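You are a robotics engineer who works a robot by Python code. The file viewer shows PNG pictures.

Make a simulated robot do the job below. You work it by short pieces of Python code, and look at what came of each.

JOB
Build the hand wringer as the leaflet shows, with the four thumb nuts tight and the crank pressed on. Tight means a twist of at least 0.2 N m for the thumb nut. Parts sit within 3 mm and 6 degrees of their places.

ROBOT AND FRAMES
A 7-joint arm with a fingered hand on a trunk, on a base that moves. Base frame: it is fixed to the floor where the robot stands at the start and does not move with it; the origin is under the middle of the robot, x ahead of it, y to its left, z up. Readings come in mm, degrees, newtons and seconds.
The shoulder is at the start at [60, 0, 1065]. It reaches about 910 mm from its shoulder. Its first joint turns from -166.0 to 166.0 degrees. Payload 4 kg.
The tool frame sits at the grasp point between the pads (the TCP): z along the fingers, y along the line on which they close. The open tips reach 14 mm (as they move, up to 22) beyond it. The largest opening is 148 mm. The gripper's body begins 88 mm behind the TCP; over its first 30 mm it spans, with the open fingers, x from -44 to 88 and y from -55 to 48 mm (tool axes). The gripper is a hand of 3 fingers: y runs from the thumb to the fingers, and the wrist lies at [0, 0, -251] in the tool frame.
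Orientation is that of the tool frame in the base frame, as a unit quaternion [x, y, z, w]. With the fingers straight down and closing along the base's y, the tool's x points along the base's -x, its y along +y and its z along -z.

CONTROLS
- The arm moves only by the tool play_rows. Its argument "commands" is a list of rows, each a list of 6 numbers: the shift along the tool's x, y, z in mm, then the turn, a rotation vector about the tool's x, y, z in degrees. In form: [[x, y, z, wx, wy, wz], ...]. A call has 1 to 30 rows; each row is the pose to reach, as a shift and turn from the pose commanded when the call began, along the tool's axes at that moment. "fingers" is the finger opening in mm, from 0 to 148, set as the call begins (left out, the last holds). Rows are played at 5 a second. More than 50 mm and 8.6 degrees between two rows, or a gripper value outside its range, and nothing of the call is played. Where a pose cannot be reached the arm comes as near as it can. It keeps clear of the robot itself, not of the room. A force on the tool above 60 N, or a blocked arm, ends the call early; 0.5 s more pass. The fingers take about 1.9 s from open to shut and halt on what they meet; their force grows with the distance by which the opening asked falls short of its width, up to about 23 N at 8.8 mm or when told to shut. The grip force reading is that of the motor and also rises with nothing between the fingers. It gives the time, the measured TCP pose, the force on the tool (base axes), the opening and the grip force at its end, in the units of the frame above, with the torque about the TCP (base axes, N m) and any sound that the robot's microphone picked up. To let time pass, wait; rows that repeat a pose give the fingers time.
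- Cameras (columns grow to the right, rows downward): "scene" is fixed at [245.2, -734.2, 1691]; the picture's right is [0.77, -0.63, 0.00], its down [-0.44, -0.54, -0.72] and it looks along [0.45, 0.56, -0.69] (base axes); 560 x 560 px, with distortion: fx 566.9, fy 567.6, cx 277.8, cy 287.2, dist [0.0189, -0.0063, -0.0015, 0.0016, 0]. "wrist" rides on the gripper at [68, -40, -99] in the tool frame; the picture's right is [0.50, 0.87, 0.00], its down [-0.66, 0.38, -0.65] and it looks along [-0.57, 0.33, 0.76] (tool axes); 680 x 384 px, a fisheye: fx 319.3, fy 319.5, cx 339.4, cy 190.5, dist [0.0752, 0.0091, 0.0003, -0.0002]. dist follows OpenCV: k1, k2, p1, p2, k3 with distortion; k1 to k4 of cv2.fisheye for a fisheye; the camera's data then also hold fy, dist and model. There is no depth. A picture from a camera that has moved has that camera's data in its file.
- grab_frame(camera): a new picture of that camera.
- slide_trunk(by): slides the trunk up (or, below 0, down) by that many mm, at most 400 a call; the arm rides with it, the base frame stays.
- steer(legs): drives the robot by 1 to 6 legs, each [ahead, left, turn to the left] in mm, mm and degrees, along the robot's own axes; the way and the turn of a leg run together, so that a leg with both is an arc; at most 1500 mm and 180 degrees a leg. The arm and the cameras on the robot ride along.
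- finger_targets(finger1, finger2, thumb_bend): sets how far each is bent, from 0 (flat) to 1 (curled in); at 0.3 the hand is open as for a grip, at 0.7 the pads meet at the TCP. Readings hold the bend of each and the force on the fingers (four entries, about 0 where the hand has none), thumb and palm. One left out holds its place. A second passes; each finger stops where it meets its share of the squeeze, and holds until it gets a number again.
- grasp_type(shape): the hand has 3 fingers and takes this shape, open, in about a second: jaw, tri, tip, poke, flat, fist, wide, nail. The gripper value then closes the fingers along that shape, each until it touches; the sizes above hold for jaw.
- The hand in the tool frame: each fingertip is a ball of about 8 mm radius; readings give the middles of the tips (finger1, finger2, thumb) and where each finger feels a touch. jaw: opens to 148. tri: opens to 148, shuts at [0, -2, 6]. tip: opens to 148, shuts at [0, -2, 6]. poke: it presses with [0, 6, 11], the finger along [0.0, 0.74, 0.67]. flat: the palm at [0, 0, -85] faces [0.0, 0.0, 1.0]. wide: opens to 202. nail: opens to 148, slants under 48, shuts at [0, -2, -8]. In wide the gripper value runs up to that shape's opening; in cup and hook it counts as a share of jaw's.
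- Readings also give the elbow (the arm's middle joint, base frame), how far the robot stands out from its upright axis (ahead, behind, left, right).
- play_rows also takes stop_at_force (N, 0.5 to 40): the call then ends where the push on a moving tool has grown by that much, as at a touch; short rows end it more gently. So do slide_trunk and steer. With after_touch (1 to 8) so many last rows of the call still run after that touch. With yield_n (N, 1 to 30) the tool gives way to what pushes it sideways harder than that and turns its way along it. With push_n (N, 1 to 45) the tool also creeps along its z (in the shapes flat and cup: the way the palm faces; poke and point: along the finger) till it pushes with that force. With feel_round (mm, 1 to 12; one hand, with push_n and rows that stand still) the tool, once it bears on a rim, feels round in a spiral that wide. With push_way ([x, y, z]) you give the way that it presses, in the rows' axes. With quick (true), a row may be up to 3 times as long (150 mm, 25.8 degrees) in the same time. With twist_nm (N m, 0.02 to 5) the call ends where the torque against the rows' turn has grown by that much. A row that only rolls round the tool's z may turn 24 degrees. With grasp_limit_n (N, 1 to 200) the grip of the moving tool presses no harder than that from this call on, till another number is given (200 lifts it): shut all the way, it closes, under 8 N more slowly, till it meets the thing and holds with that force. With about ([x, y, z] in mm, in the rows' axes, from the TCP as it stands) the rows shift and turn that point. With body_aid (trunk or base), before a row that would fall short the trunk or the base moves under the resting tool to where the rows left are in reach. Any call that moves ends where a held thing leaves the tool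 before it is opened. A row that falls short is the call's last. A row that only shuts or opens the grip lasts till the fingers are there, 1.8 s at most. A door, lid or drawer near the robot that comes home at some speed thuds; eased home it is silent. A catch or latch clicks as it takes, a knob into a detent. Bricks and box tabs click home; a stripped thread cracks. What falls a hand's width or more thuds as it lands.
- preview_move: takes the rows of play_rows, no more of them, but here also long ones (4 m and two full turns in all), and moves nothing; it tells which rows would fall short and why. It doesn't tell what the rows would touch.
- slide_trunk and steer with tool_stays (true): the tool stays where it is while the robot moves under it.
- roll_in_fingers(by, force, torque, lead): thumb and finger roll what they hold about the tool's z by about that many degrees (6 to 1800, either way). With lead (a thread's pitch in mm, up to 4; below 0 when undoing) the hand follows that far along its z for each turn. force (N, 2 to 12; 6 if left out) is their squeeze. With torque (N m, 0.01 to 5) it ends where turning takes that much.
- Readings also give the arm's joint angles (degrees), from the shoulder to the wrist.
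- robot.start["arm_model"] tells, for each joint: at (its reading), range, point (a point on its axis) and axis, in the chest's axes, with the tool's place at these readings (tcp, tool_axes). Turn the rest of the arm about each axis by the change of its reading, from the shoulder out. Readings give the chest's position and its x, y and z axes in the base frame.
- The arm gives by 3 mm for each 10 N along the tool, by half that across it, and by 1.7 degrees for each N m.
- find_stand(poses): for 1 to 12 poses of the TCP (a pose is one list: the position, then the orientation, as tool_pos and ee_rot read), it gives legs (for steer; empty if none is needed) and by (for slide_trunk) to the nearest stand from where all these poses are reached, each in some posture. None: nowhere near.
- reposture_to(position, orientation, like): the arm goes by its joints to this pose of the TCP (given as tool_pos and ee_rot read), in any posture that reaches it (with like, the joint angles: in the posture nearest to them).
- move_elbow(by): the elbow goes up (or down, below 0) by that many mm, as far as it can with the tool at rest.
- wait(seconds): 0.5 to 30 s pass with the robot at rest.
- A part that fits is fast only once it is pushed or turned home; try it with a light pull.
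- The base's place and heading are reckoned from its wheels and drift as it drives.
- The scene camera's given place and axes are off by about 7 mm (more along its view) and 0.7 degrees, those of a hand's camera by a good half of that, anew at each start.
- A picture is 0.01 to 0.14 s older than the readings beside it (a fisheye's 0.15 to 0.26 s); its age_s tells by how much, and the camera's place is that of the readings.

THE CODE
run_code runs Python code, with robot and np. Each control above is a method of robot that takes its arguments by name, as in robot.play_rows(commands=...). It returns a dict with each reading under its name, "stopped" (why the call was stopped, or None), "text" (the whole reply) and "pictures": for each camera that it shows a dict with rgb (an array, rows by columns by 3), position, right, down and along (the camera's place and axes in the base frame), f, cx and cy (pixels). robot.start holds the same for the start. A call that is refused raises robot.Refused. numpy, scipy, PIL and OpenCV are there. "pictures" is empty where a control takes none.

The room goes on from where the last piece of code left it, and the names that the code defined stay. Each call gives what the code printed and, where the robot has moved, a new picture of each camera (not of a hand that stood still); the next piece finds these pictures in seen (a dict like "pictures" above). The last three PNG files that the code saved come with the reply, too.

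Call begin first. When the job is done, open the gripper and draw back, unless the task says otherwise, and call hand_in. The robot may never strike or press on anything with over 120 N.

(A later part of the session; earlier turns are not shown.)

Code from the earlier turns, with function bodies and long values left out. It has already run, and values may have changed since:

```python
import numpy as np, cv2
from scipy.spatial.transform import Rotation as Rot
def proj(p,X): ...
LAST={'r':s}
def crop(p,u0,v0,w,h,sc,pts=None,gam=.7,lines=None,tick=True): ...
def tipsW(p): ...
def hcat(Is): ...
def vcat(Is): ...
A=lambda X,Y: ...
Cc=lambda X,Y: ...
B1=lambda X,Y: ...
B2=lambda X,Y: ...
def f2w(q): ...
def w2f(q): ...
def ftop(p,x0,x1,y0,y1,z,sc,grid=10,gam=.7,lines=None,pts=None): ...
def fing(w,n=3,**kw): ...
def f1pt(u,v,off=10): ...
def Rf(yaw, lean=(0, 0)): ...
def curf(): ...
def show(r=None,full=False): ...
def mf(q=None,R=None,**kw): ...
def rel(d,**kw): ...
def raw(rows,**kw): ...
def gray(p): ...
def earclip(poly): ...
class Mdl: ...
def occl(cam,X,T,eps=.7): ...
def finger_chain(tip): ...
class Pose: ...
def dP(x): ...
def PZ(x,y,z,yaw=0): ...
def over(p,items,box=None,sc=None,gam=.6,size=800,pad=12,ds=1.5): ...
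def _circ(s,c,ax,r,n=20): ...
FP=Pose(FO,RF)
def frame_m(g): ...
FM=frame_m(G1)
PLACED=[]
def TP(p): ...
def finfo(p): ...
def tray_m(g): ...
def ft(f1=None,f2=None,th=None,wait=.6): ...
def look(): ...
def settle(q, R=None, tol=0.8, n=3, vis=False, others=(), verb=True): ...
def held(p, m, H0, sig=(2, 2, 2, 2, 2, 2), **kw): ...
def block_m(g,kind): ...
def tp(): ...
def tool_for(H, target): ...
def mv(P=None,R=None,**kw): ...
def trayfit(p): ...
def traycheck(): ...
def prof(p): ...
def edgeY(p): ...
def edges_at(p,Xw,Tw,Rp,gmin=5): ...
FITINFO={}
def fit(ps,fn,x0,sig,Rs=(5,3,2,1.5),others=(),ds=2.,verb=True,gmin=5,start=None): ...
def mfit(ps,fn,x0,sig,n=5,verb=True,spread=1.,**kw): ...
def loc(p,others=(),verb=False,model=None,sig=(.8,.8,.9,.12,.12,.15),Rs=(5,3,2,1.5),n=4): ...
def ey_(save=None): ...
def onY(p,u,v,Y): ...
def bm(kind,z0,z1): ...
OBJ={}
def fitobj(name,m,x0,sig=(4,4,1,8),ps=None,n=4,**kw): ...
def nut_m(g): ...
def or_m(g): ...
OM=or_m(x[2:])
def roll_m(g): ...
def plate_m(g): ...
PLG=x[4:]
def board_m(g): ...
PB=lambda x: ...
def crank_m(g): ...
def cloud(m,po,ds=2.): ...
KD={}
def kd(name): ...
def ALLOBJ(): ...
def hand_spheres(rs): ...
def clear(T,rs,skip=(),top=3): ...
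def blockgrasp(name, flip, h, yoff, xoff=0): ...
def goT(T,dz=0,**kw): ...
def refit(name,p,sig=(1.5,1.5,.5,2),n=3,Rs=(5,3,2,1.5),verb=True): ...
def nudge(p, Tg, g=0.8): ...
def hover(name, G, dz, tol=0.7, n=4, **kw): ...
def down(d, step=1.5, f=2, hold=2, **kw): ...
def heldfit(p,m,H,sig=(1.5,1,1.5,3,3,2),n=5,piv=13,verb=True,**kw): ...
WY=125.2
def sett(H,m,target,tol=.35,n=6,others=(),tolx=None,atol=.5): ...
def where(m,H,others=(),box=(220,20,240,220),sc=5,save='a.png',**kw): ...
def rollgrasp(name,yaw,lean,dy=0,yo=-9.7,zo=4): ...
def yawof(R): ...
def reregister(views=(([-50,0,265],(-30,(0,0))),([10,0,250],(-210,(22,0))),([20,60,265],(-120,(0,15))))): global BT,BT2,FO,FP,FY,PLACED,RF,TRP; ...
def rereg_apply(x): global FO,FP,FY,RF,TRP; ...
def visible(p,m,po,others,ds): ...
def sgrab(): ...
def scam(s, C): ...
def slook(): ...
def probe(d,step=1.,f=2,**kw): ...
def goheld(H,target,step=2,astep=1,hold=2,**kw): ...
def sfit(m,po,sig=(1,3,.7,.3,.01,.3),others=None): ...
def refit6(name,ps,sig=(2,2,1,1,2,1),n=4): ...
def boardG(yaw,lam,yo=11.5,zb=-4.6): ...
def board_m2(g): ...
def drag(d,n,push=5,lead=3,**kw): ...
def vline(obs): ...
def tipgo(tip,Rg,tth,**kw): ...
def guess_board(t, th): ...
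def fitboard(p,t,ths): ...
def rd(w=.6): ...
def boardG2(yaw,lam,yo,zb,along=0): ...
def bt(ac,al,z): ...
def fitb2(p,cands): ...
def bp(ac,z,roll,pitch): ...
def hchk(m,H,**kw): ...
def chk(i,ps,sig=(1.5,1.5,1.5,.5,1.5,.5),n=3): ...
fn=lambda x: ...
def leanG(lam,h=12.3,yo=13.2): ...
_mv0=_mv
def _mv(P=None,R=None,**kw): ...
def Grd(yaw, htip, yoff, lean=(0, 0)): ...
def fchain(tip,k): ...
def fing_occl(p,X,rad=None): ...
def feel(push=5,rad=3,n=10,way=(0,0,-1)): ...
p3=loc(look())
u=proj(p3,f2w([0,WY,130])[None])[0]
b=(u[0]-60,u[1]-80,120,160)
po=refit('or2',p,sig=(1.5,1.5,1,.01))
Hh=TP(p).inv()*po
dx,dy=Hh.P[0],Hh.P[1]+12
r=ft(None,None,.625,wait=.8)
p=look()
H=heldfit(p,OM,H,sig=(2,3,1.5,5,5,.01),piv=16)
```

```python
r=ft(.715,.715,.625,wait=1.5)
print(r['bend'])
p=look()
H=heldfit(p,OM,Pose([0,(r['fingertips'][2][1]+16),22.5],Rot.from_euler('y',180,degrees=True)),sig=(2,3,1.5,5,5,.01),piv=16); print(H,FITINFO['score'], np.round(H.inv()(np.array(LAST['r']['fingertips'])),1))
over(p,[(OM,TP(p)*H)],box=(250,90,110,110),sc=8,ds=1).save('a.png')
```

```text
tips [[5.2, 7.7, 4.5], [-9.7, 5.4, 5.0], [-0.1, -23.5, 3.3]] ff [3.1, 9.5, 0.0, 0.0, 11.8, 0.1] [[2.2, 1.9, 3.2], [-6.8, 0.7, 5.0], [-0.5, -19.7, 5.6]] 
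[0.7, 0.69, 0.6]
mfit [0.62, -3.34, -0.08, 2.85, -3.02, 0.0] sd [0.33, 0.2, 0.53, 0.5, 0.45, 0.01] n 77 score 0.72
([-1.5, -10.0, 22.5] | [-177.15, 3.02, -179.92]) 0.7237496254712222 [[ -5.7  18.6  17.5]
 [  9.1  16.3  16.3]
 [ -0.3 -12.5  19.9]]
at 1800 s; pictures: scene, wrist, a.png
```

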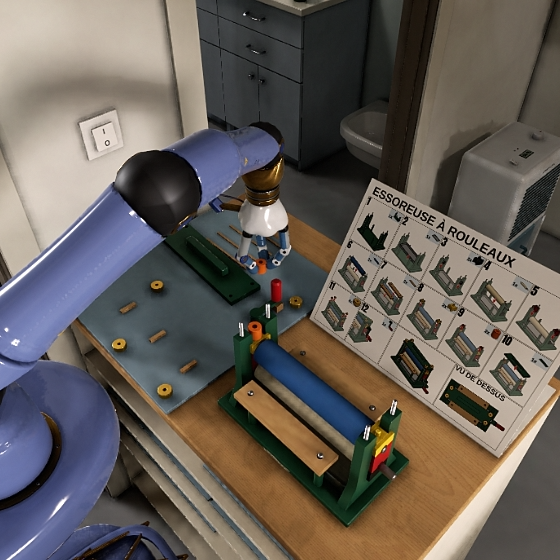

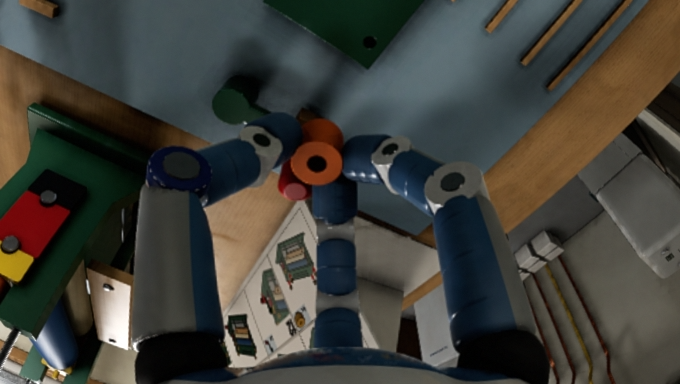

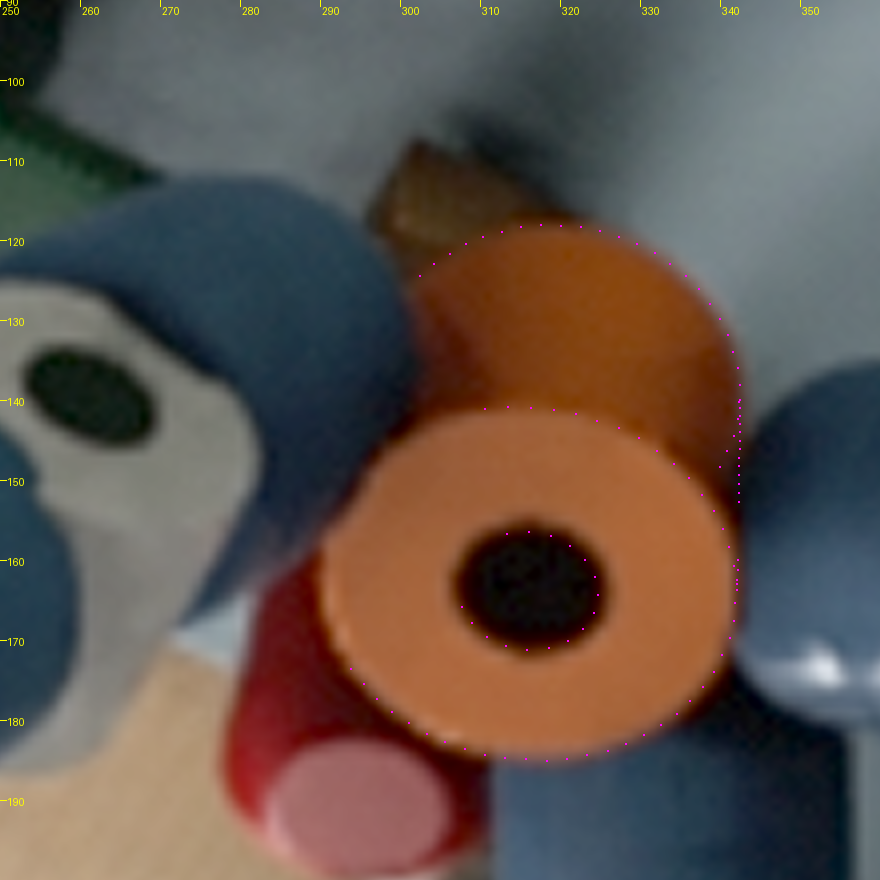

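```python
r=goheld(H,Pose([150,284,30],(FP.inv()*TP(p)*H).R*Rot.from_rotvec((FP.inv()*TP(p)*H).R.inv().apply(np.cross((FP.inv()*TP(p)*H).R.apply([0,0,1]),[0,0,1])))),step=3,stop_at_force=2); show()
p,H=hchk(OM,H,sig=(.5,.5,1,2,2,.01)); print(FP.inv()*TP(p)*H)
print(clear(TP(p),(10,10,41),top=4))
r=down(26,step=1,f=1.5)
p,H=hchk(OM,H,sig=(.5,.5,1,2,2,.01)); print(FP.inv()*TP(p)*H)
```

```text
t=1805 f [161.  284.8  51.4] yaw -89.0 z [-0.051, 0.051] F [ 0.3 -0.6  0.1] T [0.01, 0.01, 0.01] w 16.4 gf 15.6 j7 27.8   ['mean force: [0.21, 0.06, 0.4]', 'touch: [[2.9, 5.6, 6.5], [-8.6, 1.9, 6.3], [-1.1, -16.6, 6.1]]', "joints allow a turn about the tool's z of: [200.0, -210.0]"]
held ([-1.2, -9.2, 23.0] | [177.93, 2.93, -179.93]) score 0.41 [[-5.1, 19.1, 18.4], [11.0, 14.9, 17.0], [-0.4, -12.0, 16.2]] [5.5, 10.1, 0.0, 0.0, 15.4, 0.1]
([150.9, 284.5, 28.7] | [-4.91, 0.03, -89.01])
[(7.2, 'crank', 'f2.2'), (19.5, 'plate', 'f1.2'), (20.6, 'fix', 'f2.2'), (39.2, 'nut4', 'f2.2')]
t=1810 f [160.3 284.9  30.3] yaw -89.0 z [-0.051, 0.051] F [ 0.3  0.1 -0.3] T [0.03, 0.02, -0.01] w 16.3 gf 9.4 j7 27.9 | stop: stopped in row 24: the force on the tool changed by as much as was asked; the commanded pose now lies on the row's line, as far along as the tool got ['touch: [[4.4, -6.9, 6.3], [-5.9, -7.5, 3.9], [-0.1, -26.9, 6.6]]', "joints allow a turn about the tool's z of: [200.0, -210.0]", "stopped in row 24: the force on the tool changed by as much as was asked; the commanded pose now lies on the row's line, as far along as the tool got"]
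held ([-1.1, -8.6, 23.0] | [176.02, 2.33, -179.89]) score 0.19 [[-7.0, 5.6, 18.1], [8.7, 4.0, 19.3], [0.3, -25.6, 13.2]] [7.0, 2.6, 0.1, 0.0, 8.3, 0.1]
([151.6, 285.2, 8.0] | [-6.83, 0.61, -89.16])
at 1810 s; pictures: scene, wrist
```

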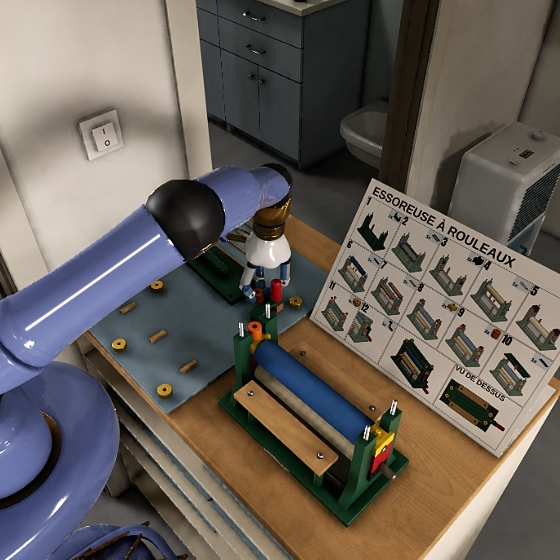

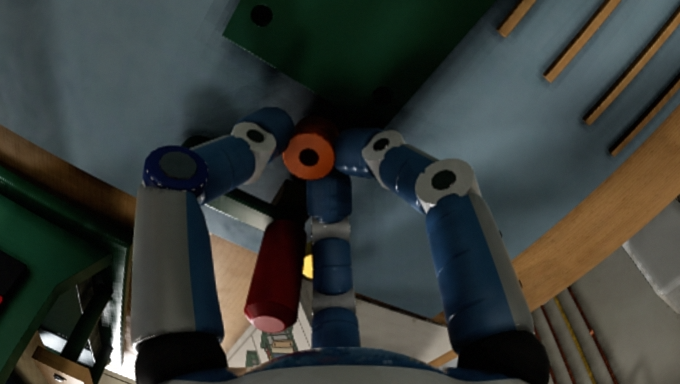

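```python
r=rd(.5); r=rd(.5)
r=ft(.69,.69,.52,wait=1.5)
p=look(); OBJ['or2']=(OM,FP*PZ(144,285,7.8)); po=refit('or2',p,sig=(4,4,.5,.01),n=8); OBJ['or2']=(OM,po); print(FP.inv()*po, TP(p).inv()*po)
over(p,[(OM,po)],box=(260,60,160,160),sc=5,gam=.45).save('a.png')
```

```text
tip [136.4 284.1  23.6] [0.0, -25.2, 7.3] ['mean force: [-0.17, 0.11, 0.26]'] [1.4, 9.1, 0.1, 0.0, 10.1, 0.1] [[2.2, 1.2, 4.5], [-6.0, -1.3, 4.6], [-0.4, -19.9, 7.1]]
tip [136.7 284.2  23.9] [0.0, -25.2, 7.3] ['mean force: [-0.3, 0.15, 0.84]'] [2.1, 4.9, 0.1, 0.0, 6.8, 0.0] [[3.7, 0.8, 5.6], [-6.8, -0.3, 5.1], [0.0, -19.0, 6.1]]
tips [[8.8, 4.5, 6.0], [-8.6, 5.1, 5.6], [0.1, -42.1, 6.2]] ff [0.0, 0.0, 0.1, 0.1, 0.0, 0.0] None 
mfit [-1.8, -0.03, -0.33, 0.0] sd [0.07, 0.21, 0.35, 0.01] n 112 score 0.63
([142.2, 285.0, 7.5] | [0.0, 0.0, 0.0]) ([-0.5, -18.9, 23.3] | [177.04, 2.91, 90.86])
at 1814 s; pictures: scene, wrist, a.png
```

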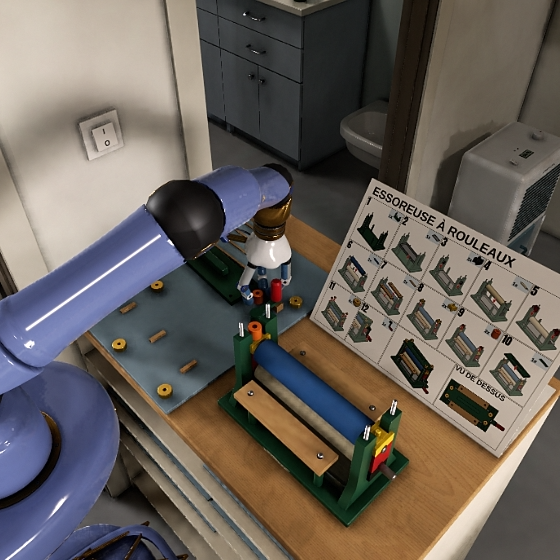

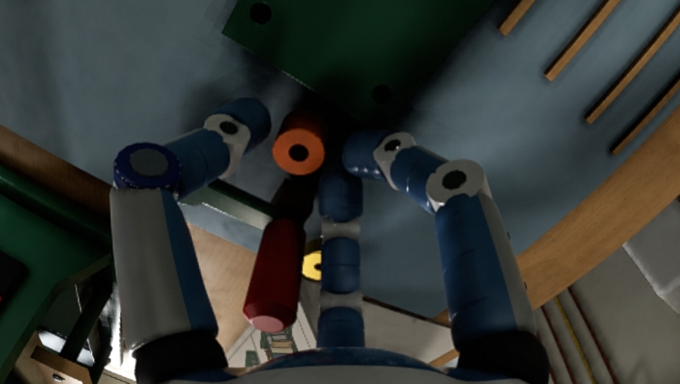

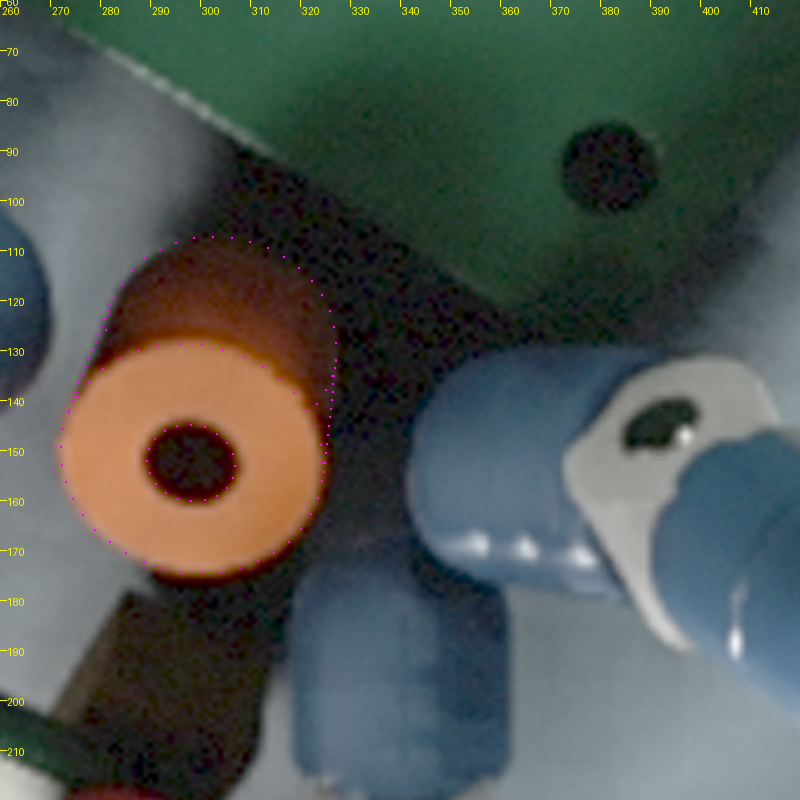

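```python
G=Grd(-89,16,-13); T=po*G; KD.clear(); print(clear(T,(10.4,10.4,41),skip=('or2',),top=4))
r=mv(T.P,T.R,step=1,astep=.5,stop_at_force=2)
p=look(); po=refit('or2',p,sig=(1.5,1.5,1,.01)); Hh=TP(p).inv()*po; print('in tool',Hh)
dx,dy=Hh.P[0],Hh.P[1]+11.5
raw([[dx*k/3,dy*k/3,0,0,0,0] for k in (1,2,3,3)],stop_at_force=2)
r=ft(None,None,.57,wait=.6)
r=ft(.70,.70,.618,wait=1)
r=rd(1); r=rd(1)
p=look(); H=heldfit(p,OM,Pose([0,-9,22.5],Rot.from_euler('y',180,degrees=True)),sig=(1.5,1.5,1,4,4,.01),piv=16,verb=False); print(H,FITINFO['score'], np.round(H.inv()(np.array(LAST['r']['fingertips'])),1))
over(p,[(OM,TP(p)*H)],box=(260,60,160,160),sc=5,gam=.45).save('a.png')
```

```text
[(2.2, 'plate', 'f1.2'), (2.3, 'crank', 'f2.1'), (6.2, 'fix', 'f2.2'), (28.7, 'nut4', 'f2.2')]
t=1816 f [153.4 285.4  29.9] yaw -89.0 z [0.0, 0.006] F [0.2 0.1 0.7] T [0.0, 0.04, -0.02] w 32.6 gf 0.0 j7 32.5   ["joints allow a turn about the tool's z of: [200.0, -210.0]"]
mfit [-0.92, -0.53, -0.14, 0.0] sd [0.12, 0.3, 0.44, 0.01] n 106 score 0.65
in tool ([-1.9, -12.8, 22.9] | [179.68, -0.02, 90.99])
tips [[8.8, 4.5, 6.0], [-8.6, 5.1, 5.6], [-0.4, -34.3, 5.1]] ff [0.1, 0.1, 0.1, 0.0, 0.0, 0.0] None 
tips [[8.2, 5.9, 6.2], [-7.7, 6.6, 6.0], [0.4, -25.0, 5.8]] ff [6.0, 6.7, 0.0, 0.0, 11.5, 0.1] [[5.7, 0.4, 5.8], [-3.8, 0.7, 6.1], [-1.1, -19.7, 5.1]] 
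tip [128.8 284.3  24.1] [0.4, -25.0, 5.8] ['mean force: [0.12, 0.08, 0.15]'] [5.9, 6.6, 0.1, 0.0, 11.6, 0.1] [[6.0, 0.5, 6.2], [-3.8, 0.9, 6.4], [-1.3, -19.5, 6.1]]
tip [128.8 284.3  24.1] [0.4, -25.0, 5.8] ['mean force: [-0.11, 0.07, -0.21]'] [5.9, 6.5, 0.1, 0.1, 11.6, 0.0] [[5.6, 0.8, 6.0], [-3.8, 0.6, 5.8], [-0.5, -19.8, 6.8]]
([0.3, -8.9, 22.6] | [178.46, 0.29, 180.0]) 0.5880753551368985 [[ -7.8  14.3  16.8]
 [  8.1  15.   17. ]
 [ -0.  -16.6  16.4]]
at 1823 s; pictures: scene, wrist, a.png
```

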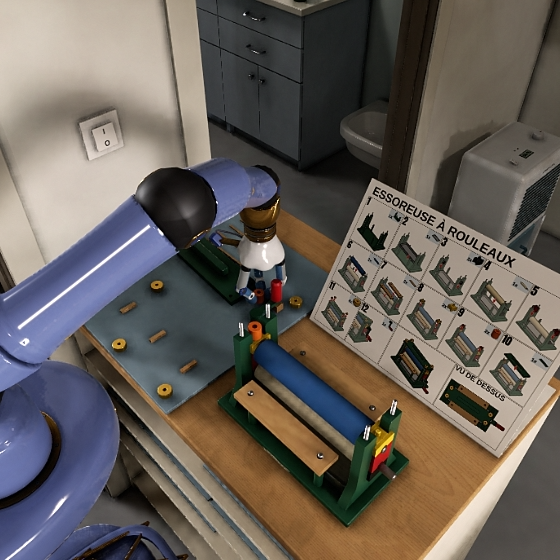

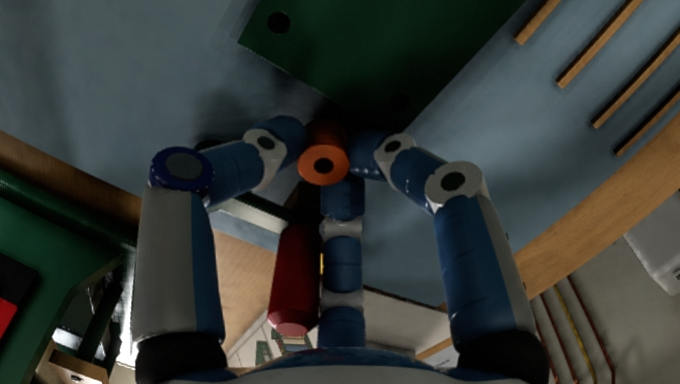

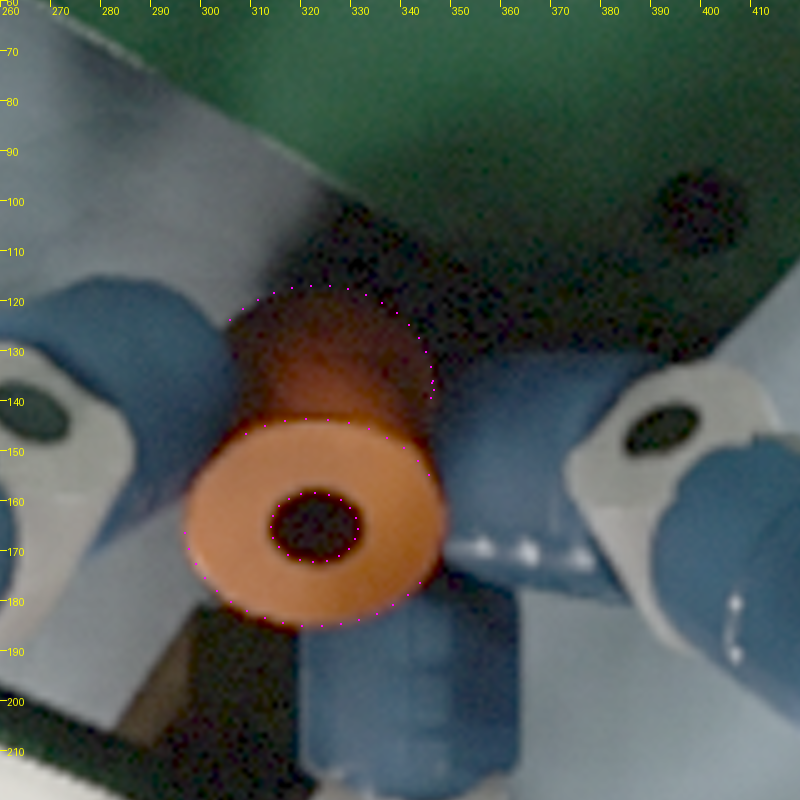

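```python
del OBJ['or2']; KD.clear()
r=probe([2,2.5,12],step=1,f=3)
r=down(-70,step=4,f=4)
p,H=hchk(OM,H,sig=(.7,.7,.7,2,2,.01))
r=mf([110,285,265],step=20)
r=mf([40,190,270],Rf(0),step=20)
q,Rq=tool_for(H,PZ(0,-WY,215)); print(q,yawof(Rq))
r=mf([q[0],q[1],270],Rq,step=25)
r=mf(q,Rq,step=8)
p,H=hchk(OM,H,sig=(.7,.7,.7,2,2,.01))
pa=where(OM,H,sc=4)
```

```text
t=1826 f [155.2 286.   42.1] yaw -89.0 z [0.0, 0.006] F [-0.2 -0.7  0. ] T [0.0, 0.04, 0.02] w 16.5 gf 12.0 j7 31.8   ['touch: [[5.8, 1.3, 6.4], [-4.6, 1.0, 6.3], [-0.6, -20.2, 5.1]]', "joints allow a turn about the tool's z of: [200.0, -210.0]"]
t=1830 f [155.7 285.1 112.8] yaw -89.0 z [0.0, 0.006] F [ 0.2 -0.2  0. ] T [0.06, -0.02, 0.0] w 16.5 gf 12.1 j7 29.0   ['mean force: [-0.41, 0.06, -0.3]', 'touch: [[6.4, 0.8, 6.5], [-3.7, 0.8, 5.5], [-1.7, -19.5, 5.9]]', "joints allow a turn about the tool's z of: [200.0, -210.0]"]
held ([0.1, -9.0, 22.5] | [177.86, 0.45, 179.99]) score 0.79 [[-7.9, 14.3, 16.9], [8.0, 15.0, 17.0], [-0.1, -16.6, 16.1]] [5.9, 6.6, 0.0, 0.1, 11.5, 0.0]
t=1832 f [110.4 287.4 265.4] yaw -89.0 z [0.0, 0.006] F [ 0.3 -0.  -0.2] T [-0.01, -0.01, 0.01] w 16.4 gf 12.1 j7 26.1   ['touch: [[6.6, 1.0, 6.4], [-3.9, 0.7, 5.9], [-0.9, -19.3, 6.0]]', "joints allow a turn about the tool's z of: [160.0, -220.0]"]
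t=1835 f [ 38.9 189.1 270.3] yaw 0.1 z [0.002, -0.002] F [-0.2  0.1  0.2] T [0.02, -0.03, -0.01] w 16.4 gf 11.9 j7 -62.1   ['touch: [[6.0, 0.8, 5.9], [-4.5, 1.0, 5.6], [-1.5, -18.3, 5.4]]', "joints allow a turn about the tool's z of: [260.0, -130.0]"]
[   0.3 -117.   237.8] -0.0006043913263056311
t=1838 f [   1.5 -117.3  268.3] yaw -0.0 z [-0.007, 0.03] F [0.  0.3 0.2] T [-0.02, -0.03, -0.02] w 16.3 gf 12.0 j7 -101.6   ['touch: [[5.9, 1.3, 6.0], [-4.0, 1.7, 5.9], [-1.4, -18.4, 5.9]]', "joints allow a turn about the tool's z of: [300.0, -80.0]"]
t=1839 f [  -0.5 -115.6  239.9] yaw -0.0 z [-0.012, 0.042] F [0.  0.  0.1] T [0.01, 0.0, 0.01] w 16.3 gf 11.8 j7 -100.5   ['touch: [[6.2, 0.3, 6.3], [-4.2, 0.7, 5.9], [-0.4, -18.5, 6.5]]', "joints allow a turn about the tool's z of: [300.0, -80.0]"]
held ([0.1, -8.9, 22.6] | [177.49, 0.83, 179.98]) score 0.69 [[-7.8, 14.1, 17.1], [8.1, 14.8, 17.1], [0.7, -15.7, 16.0]] [5.9, 6.5, 0.0, 0.0, 11.4, 0.1]
held at ([-0.5, -123.7, 218.6] | [-0.22, -0.26, 0.01]) [0.1, -0.0, 1.8, -0.1, -0.1, 0.0]
at 1839 s; pictures: scene, wrist, a.png
```

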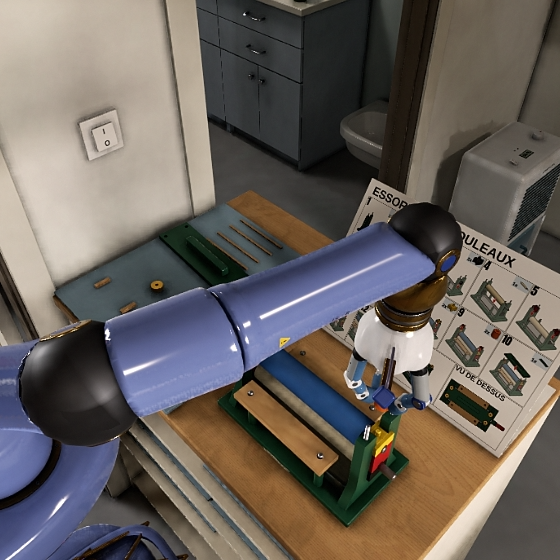

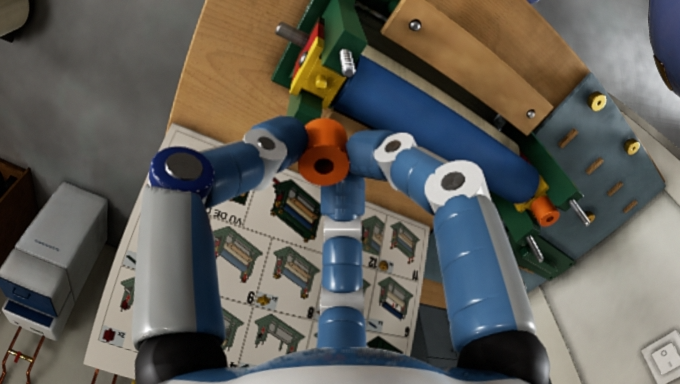

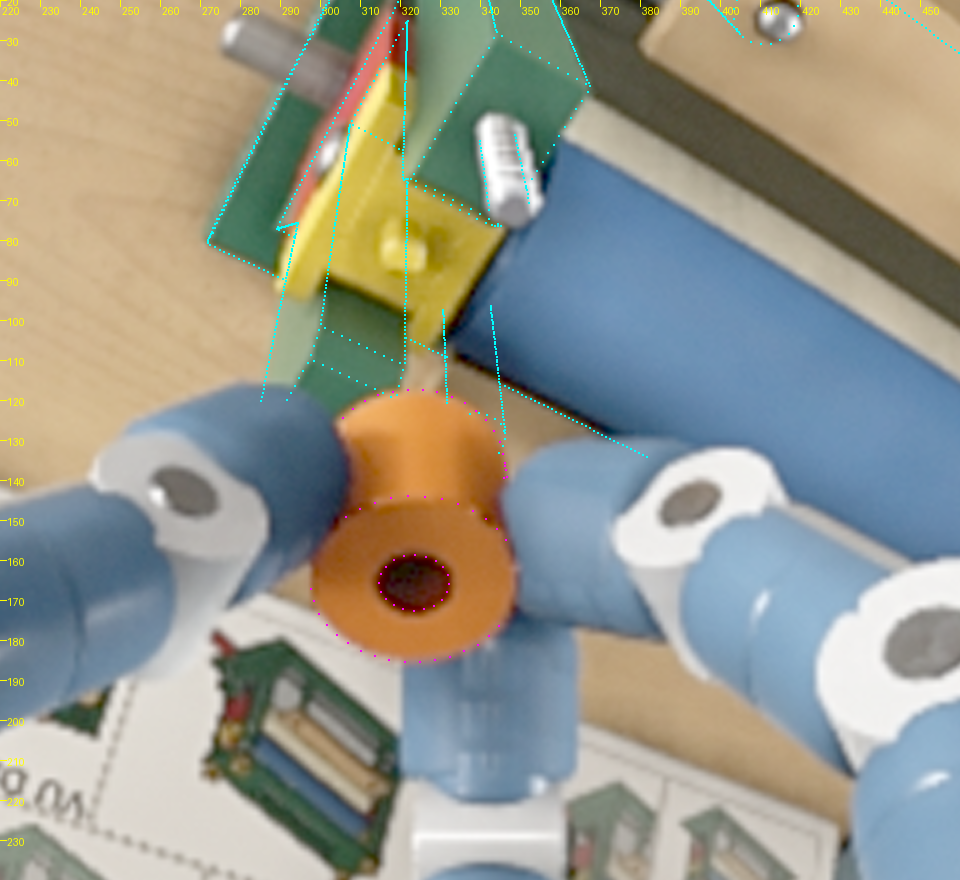

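```python
r=goheld(H,PZ(0.5,-WY,182),step=3,stop_at_force=3)
p=sett(H,OM,PZ(.5,-125.3,178),tol=.6,n=3)
r=down(18,step=1.5,f=2)
if not r['stopped']:
    p=sett(H,OM,PZ(.7,-125.2,158),tol=.35,n=3)
    r=down(16,step=.7,f=2)
p,H=hchk(OM,H,sig=(.5,.5,.8,1.5,1.5,.01))
p=where(OM,H,box=(260,70,130,140),sc=7)
```

```text
sett 3 ([0.7, -125.0, 178.0] | [0.12, 0.09, 0.04]) [0.5, 0.1, -0.6, -0.1, -0.0, -0.0]
t=1848 f [  -0.7 -117.1  184.3] yaw 0.1 z [-0.018, 0.047] F [ 0.5  0.2 -0.3] T [-0.01, 0.01, -0.01] w 16.3 gf 11.8 j7 -98.5   ['mean force: [0.16, 0.18, -0.19]', 'touch: [[6.2, 1.4, 5.6], [-3.9, 0.7, 6.3], [-0.3, -19.0, 6.0]]', "joints allow a turn about the tool's z of: [300.0, -80.0]"]
sett 2 ([0.8, -125.0, 158.2] | [-0.17, 0.29, 0.03]) [0.8, 0.2, -0.7, -0.1, 0.1, 0.0]
t=1855 f [   1.  -119.6  166.9] yaw -0.0 z [-0.016, 0.043] F [ 0.4 -0.   1.8] T [-0.01, 0.0, -0.01] w 16.4 gf 12.1 j7 -98.0 | stop: stopped in row 23: the force on the tool changed by as much as was asked; the commanded pose now lies on the row's line, as far along as the tool got ['touch: [[6.5, 0.8, 6.3], [-5.1, 1.0, 5.8], [0.3, -19.0, 5.4]]', "joints allow a turn about the tool's z of: [340.0, -80.0]", "stopped in row 23: the force on the tool changed by as much as was asked; the commanded pose now lies on the row's line, as far along as the tool got"]
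held ([0.1, -8.8, 22.1] | [178.25, 1.55, 179.95]) score 0.64 [[-7.7, 14.2, 16.6], [8.2, 14.9, 16.4], [0.8, -15.6, 15.7]] [6.1, 7.1, 0.0, 0.0, 11.7, 0.0]
held at ([1.2, -126.0, 144.7] | [0.56, -0.6, 0.01]) [0.4, 1.0, 0.3, -0.2, -0.0, 0.0]
at 1855 s; pictures: scene, wrist, a.png
```

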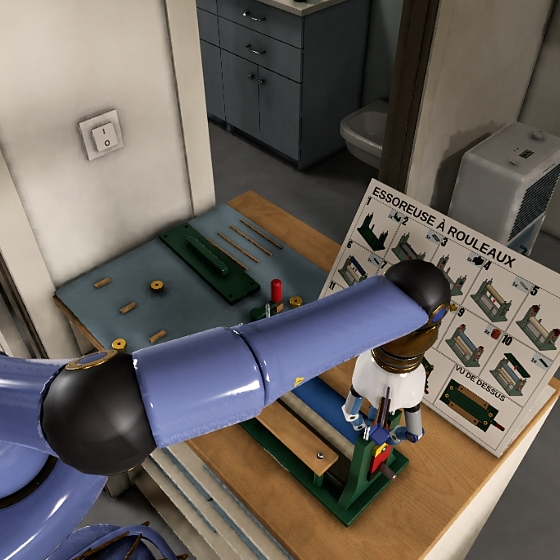

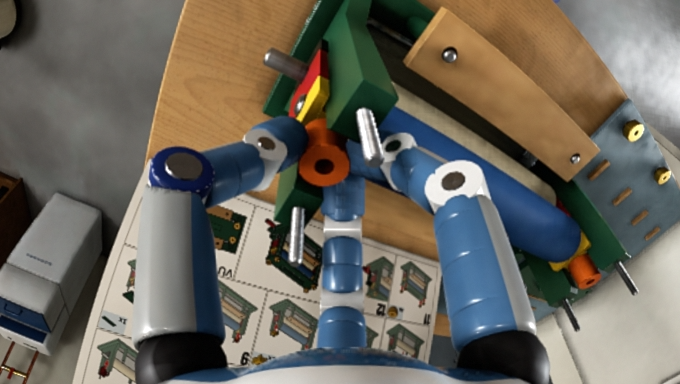

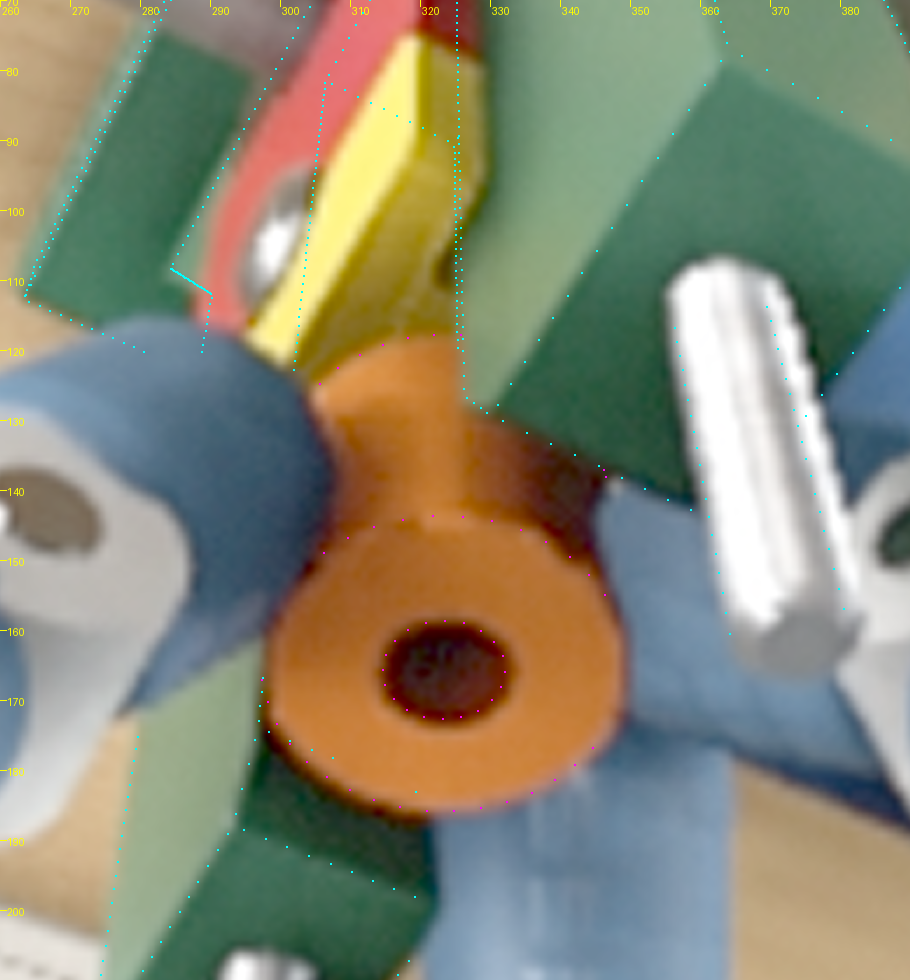

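```python
r=ft(.68,.68,.55,wait=1)
r=down(-60,step=3,f=3)
PLACED.append((OM,FP*PZ(0,-125.3,144.5)))
r=mf([0,-130,260],step=10)
r=mf([-10,-215,255],Rf(15,(0,15)),step=15)
r=ft(.45,.45,.45,wait=0)
r=mf([-25,-225,185],step=10,stop_at_force=4)
p3=loc(look())
po=chk(-1,[p3],sig=(1.5,.5,1.5,1,1,.01))
u=proj(p3,f2w([0,-WY,140])[None])[0]; print(u)
b=(u[0]-60,u[1]-80,120,160)
hcat([over(p3,[(OM,po),(FM,FP)]+PLACED[:-1],box=b,sc=6,gam=.5),crop(p3,*b,6,gam=.5)]).save('a.png')
print(w2f(LAST['r']['elbow']))
```

```text
tips [[9.9, 6.6, 5.4], [-9.3, 7.5, 6.5], [0.5, -33.9, 4.5]] ff [0.4, 0.7, 0.1, 0.0, 0.0, 0.0] [[12.2, -0.2, 4.2], [-11.7, 1.1, 6.2], None] 
t=1858 f [   0.8 -116.7  166.8] yaw -0.0 z [-0.016, 0.043] F [-1.   2.2  1. ] T [0.01, 0.02, 0.0] w 24.8 gf 0.7 j7 -97.9 | stop: stopped in row 2: the held thing left the tool; the commanded pose is now the measured one ['touch: [[3.9, -0.1, 6.4], [-11.5, -0.1, 6.1], -]', "joints allow a turn about the tool's z of: [340.0, -80.0]", 'stopped in row 2: the held thing left the tool; the commanded pose is now the measured one']
t=1859 f [   0.9 -116.8  166.9] yaw -0.0 z [-0.016, 0.043] F [-1.2  0.5  0.8] T [0.0, -0.01, -0.02] w 25.2 gf 0.3 j7 -98.0 | stop: stopped in row 2: the held thing left the tool; the commanded pose is now the measured one ['touch: [[2.3, 0.8, 6.9], -, -]', "joints allow a turn about the tool's z of: [340.0, -80.0]", 'stopped in row 2: the held thing left the tool; the commanded pose is now the measured one']
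t=1862 f [ -11.2 -212.   252. ] yaw 15.1 z [0.001, 0.253] F [-0.4  0.9  0. ] T [0.0, -0.03, -0.02] w 27.4 gf 0.0 j7 -147.9   ['out of reach, approached as far as the arm can: row 9 (row 9: joint 6 at its end (1 is at the shoulder); short by 4.0 mm and 1.0 degrees)', "joints allow a turn about the tool's z of: [320.0, -20.0]"]
t=1862 f [ -11.2 -212.   252. ] yaw 15.1 z [0.001, 0.253] F [-0.4  0.9  0. ] T [0.0, -0.03, -0.02] w 27.4 gf 0.0 j7 -147.9   ['out of reach, approached as far as the arm can: row 9 (row 9: joint 6 at its end (1 is at the shoulder); short by 4.0 mm and 1.0 degrees)', "joints allow a turn about the tool's z of: [320.0, -20.0]"]
Traceback (most recent call last):
  File "code226", line 5, in <module>
    r=mf([-10,-215,255],Rf(15,(0,15)),step=15)
  File "code27", line 13, in mf
    def mf(q=None,R=None,**kw): return mv(None if q is None else f2w(q),R,**kw)
                                       ~~^^^^^^^^^^^^^^^^^^^^^^^^^^^^^^^^^^^^^^
  File "code49", line 13, in mv
    return _mv(P,R,**kw)
  File "code200", line 5, in _mv
    show(r); raise RuntimeError('fell short')
             ^^^^^^^^^^^^^^^^^^^^^^^^^^^^^^^^
RuntimeError: fell short
at 1861 s; pictures: scene, wrist
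```

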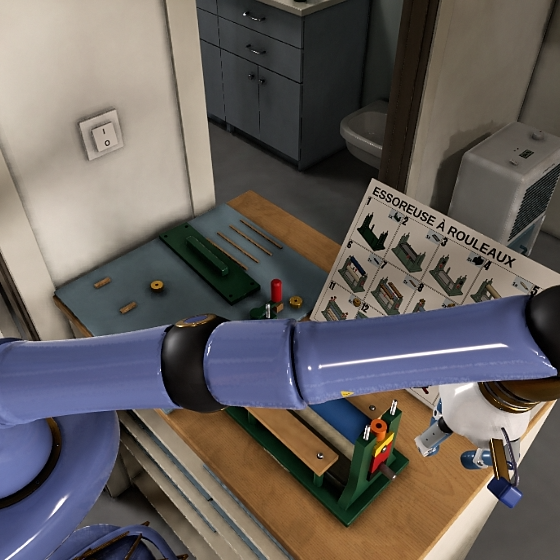

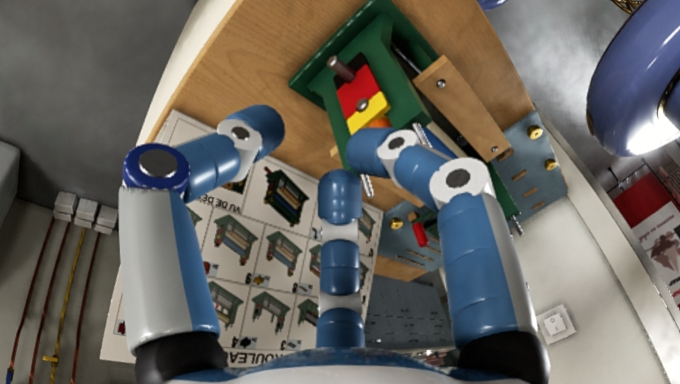

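```python
def _mv(P=None,R=None,soft=False,**kw):
    r=_mv0(P,R,**kw)
    if 'out of reach' in r['text']: raise RuntimeError('fell short')
    if r['stopped'] and not soft: raise RuntimeError('stopped: '+r['stopped'])
    return r
def up(d,step=3,f=4,tries=3):
    z1=curf()[2]+d
    for i in range(tries):
        r=down(-(z1-curf()[2]),step=step,f=f)
        if not r['stopped']: return r
        if 'left the tool' not in r['stopped']: break
    raise RuntimeError('lift stopped: '+r['stopped'])
r=mf([-11,-205,262],Rf(15,(0,10)),step=5)
r=ft(.42,.42,.42,wait=.5)
s,x=sfit(FM,FP,(3,3,1,.3,.3,1),others=PLACED)
p3=loc(look()); print(np.round(p3['corr'],1))
po=chk(-1,[p3],sig=(1.5,1.5,1.5,2,2,.01))
u=proj(p3,f2w([0,-WY,140])[None])[0]; print(u)
b=(u[0]-60,u[1]-70,120,140)
hcat([over(p3,[(OM,po),(FM,FP)]+PLACED[:-1],box=b,sc=6,gam=.5),crop(p3,*b,6,gam=.5)]).save('a.png')
over(s,[(FM,FP)]+PLACED,box=(300,370,130,160),sc=6).save('b.png')
print(w2f(LAST['r']['elbow']))
```

```text
t=1863 f [  -8.4 -207.4  263.3] yaw 15.2 z [0.002, 0.174] F [ 0.5 -0.  -0.7] T [0.02, -0.03, -0.02] w 27.4 gf 0.1 j7 -140.4   ["joints allow a turn about the tool's z of: [330.0, -30.0]"]
tips [[51.6, 29.6, 6.1], [-51.1, 29.5, 5.8], [0.1, -59.1, 5.6]] ff [0.0, 0.1, 0.0, 0.0, 0.0, 0.0] None 
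mfit [0.48, 0.34, -1.12, 0.03, 0.01, -0.06] sd [0.2, 0.16, 0.52, 0.04, 0.07, 0.03] n 1842 score 0.57
scene ([0.5, 0.3, -1.1] | [0.03, 0.01, -0.06])
[-0.1  0.5 -0.3 -0.2  0.1  0. ]
-1 ([-0.1, -125.1, 145.8] | [-0.11, -0.8, 0.0]) score 0.79 106
[380.8 121.1]
[-246.6  -36.8  437.4]
at 1864 s; pictures: scene, wrist, a.png, b.png
```

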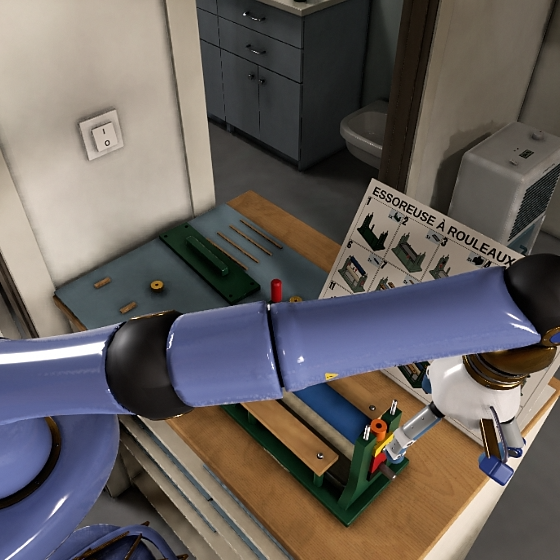

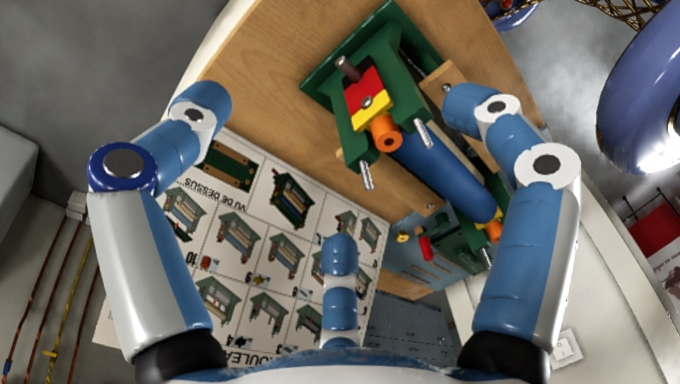

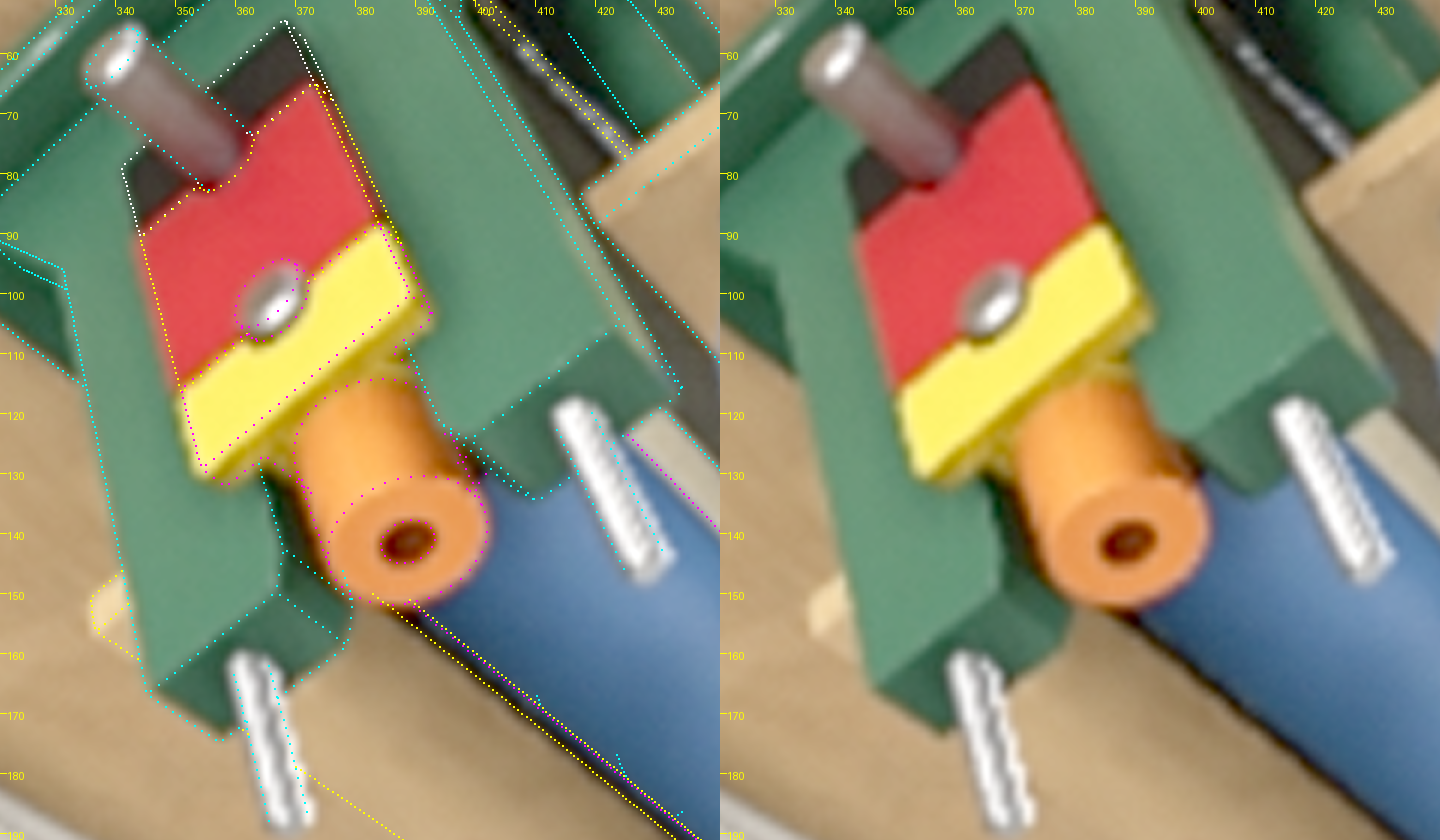

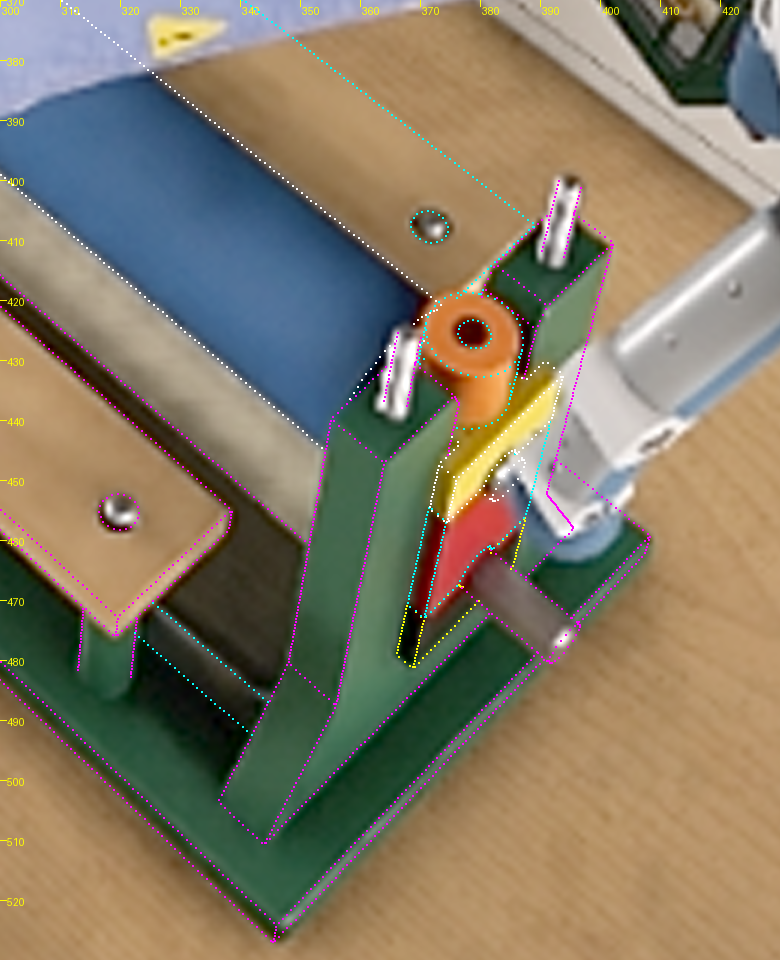

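```python
PLACED[-1]=(OM,FP*PZ(-.1,-125.2,144.6))
r=mf([-8,-190,300],Rf(0),step=15)
r=mf([20,200,300],Rf(-45),step=30)
r=ft(.535,.535,.6,wait=0)
r=mf([135,440,200],Rf(-94.5),step=25)
print(w2f(LAST['r']['elbow']))
p=look(); PM=OBJ['plate'][0]
po=refit('plate',p,sig=(2,2,.5,1)); print(FP.inv()*po); print(PLG)
over(p,[(PM,po)],box=(150,0,400,260),sc=3,gam=.45).save('a.png')
```

```text
t=1866 f [  -8.7 -186.7  300.1] yaw -0.1 z [-0.0, -0.002] F [-0.2  0.4  0.2] T [-0.01, 0.03, 0.01] w 88.1 gf 0.0 j7 -119.2   ["joints allow a turn about the tool's z of: [310.0, -60.0]"]
t=1869 f [ 20.6 197.  300.1] yaw -45.2 z [0.001, -0.003] F [-0.5 -0.8 -0.3] T [-0.01, 0.01, 0.0] w 88.1 gf 0.1 j7 -34.8   ["joints allow a turn about the tool's z of: [220.0, -180.0]"]
tips [[35.0, 20.2, 5.9], [-35.1, 21.0, 6.2], [-0.4, -25.9, 5.7]] ff [0.0, 0.0, 0.0, 0.1, 0.0, 0.1] None 
t=1872 f [132.7 441.1 200. ] yaw -94.1 z [-0.002, 0.006] F [-0.7 -0.  -0.3] T [0.03, 0.06, 0.02] w 42.4 gf 0.0 j7 43.0   ["joints allow a turn about the tool's z of: [140.0, -230.0]"]
[-127.2  253.1  497.3]
mfit [0.8, 0.37, 0.46, -0.12] sd [0.07, 0.26, 0.31, 0.05] n 611 score 0.56
([142.1, 448.5, 19.9] | [0.0, 0.0, -4.57])
[ 38.  140.3  11.5   8.6  69.7  18.6   3.5]
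at 1873 s; pictures: scene, wrist, a.png
```

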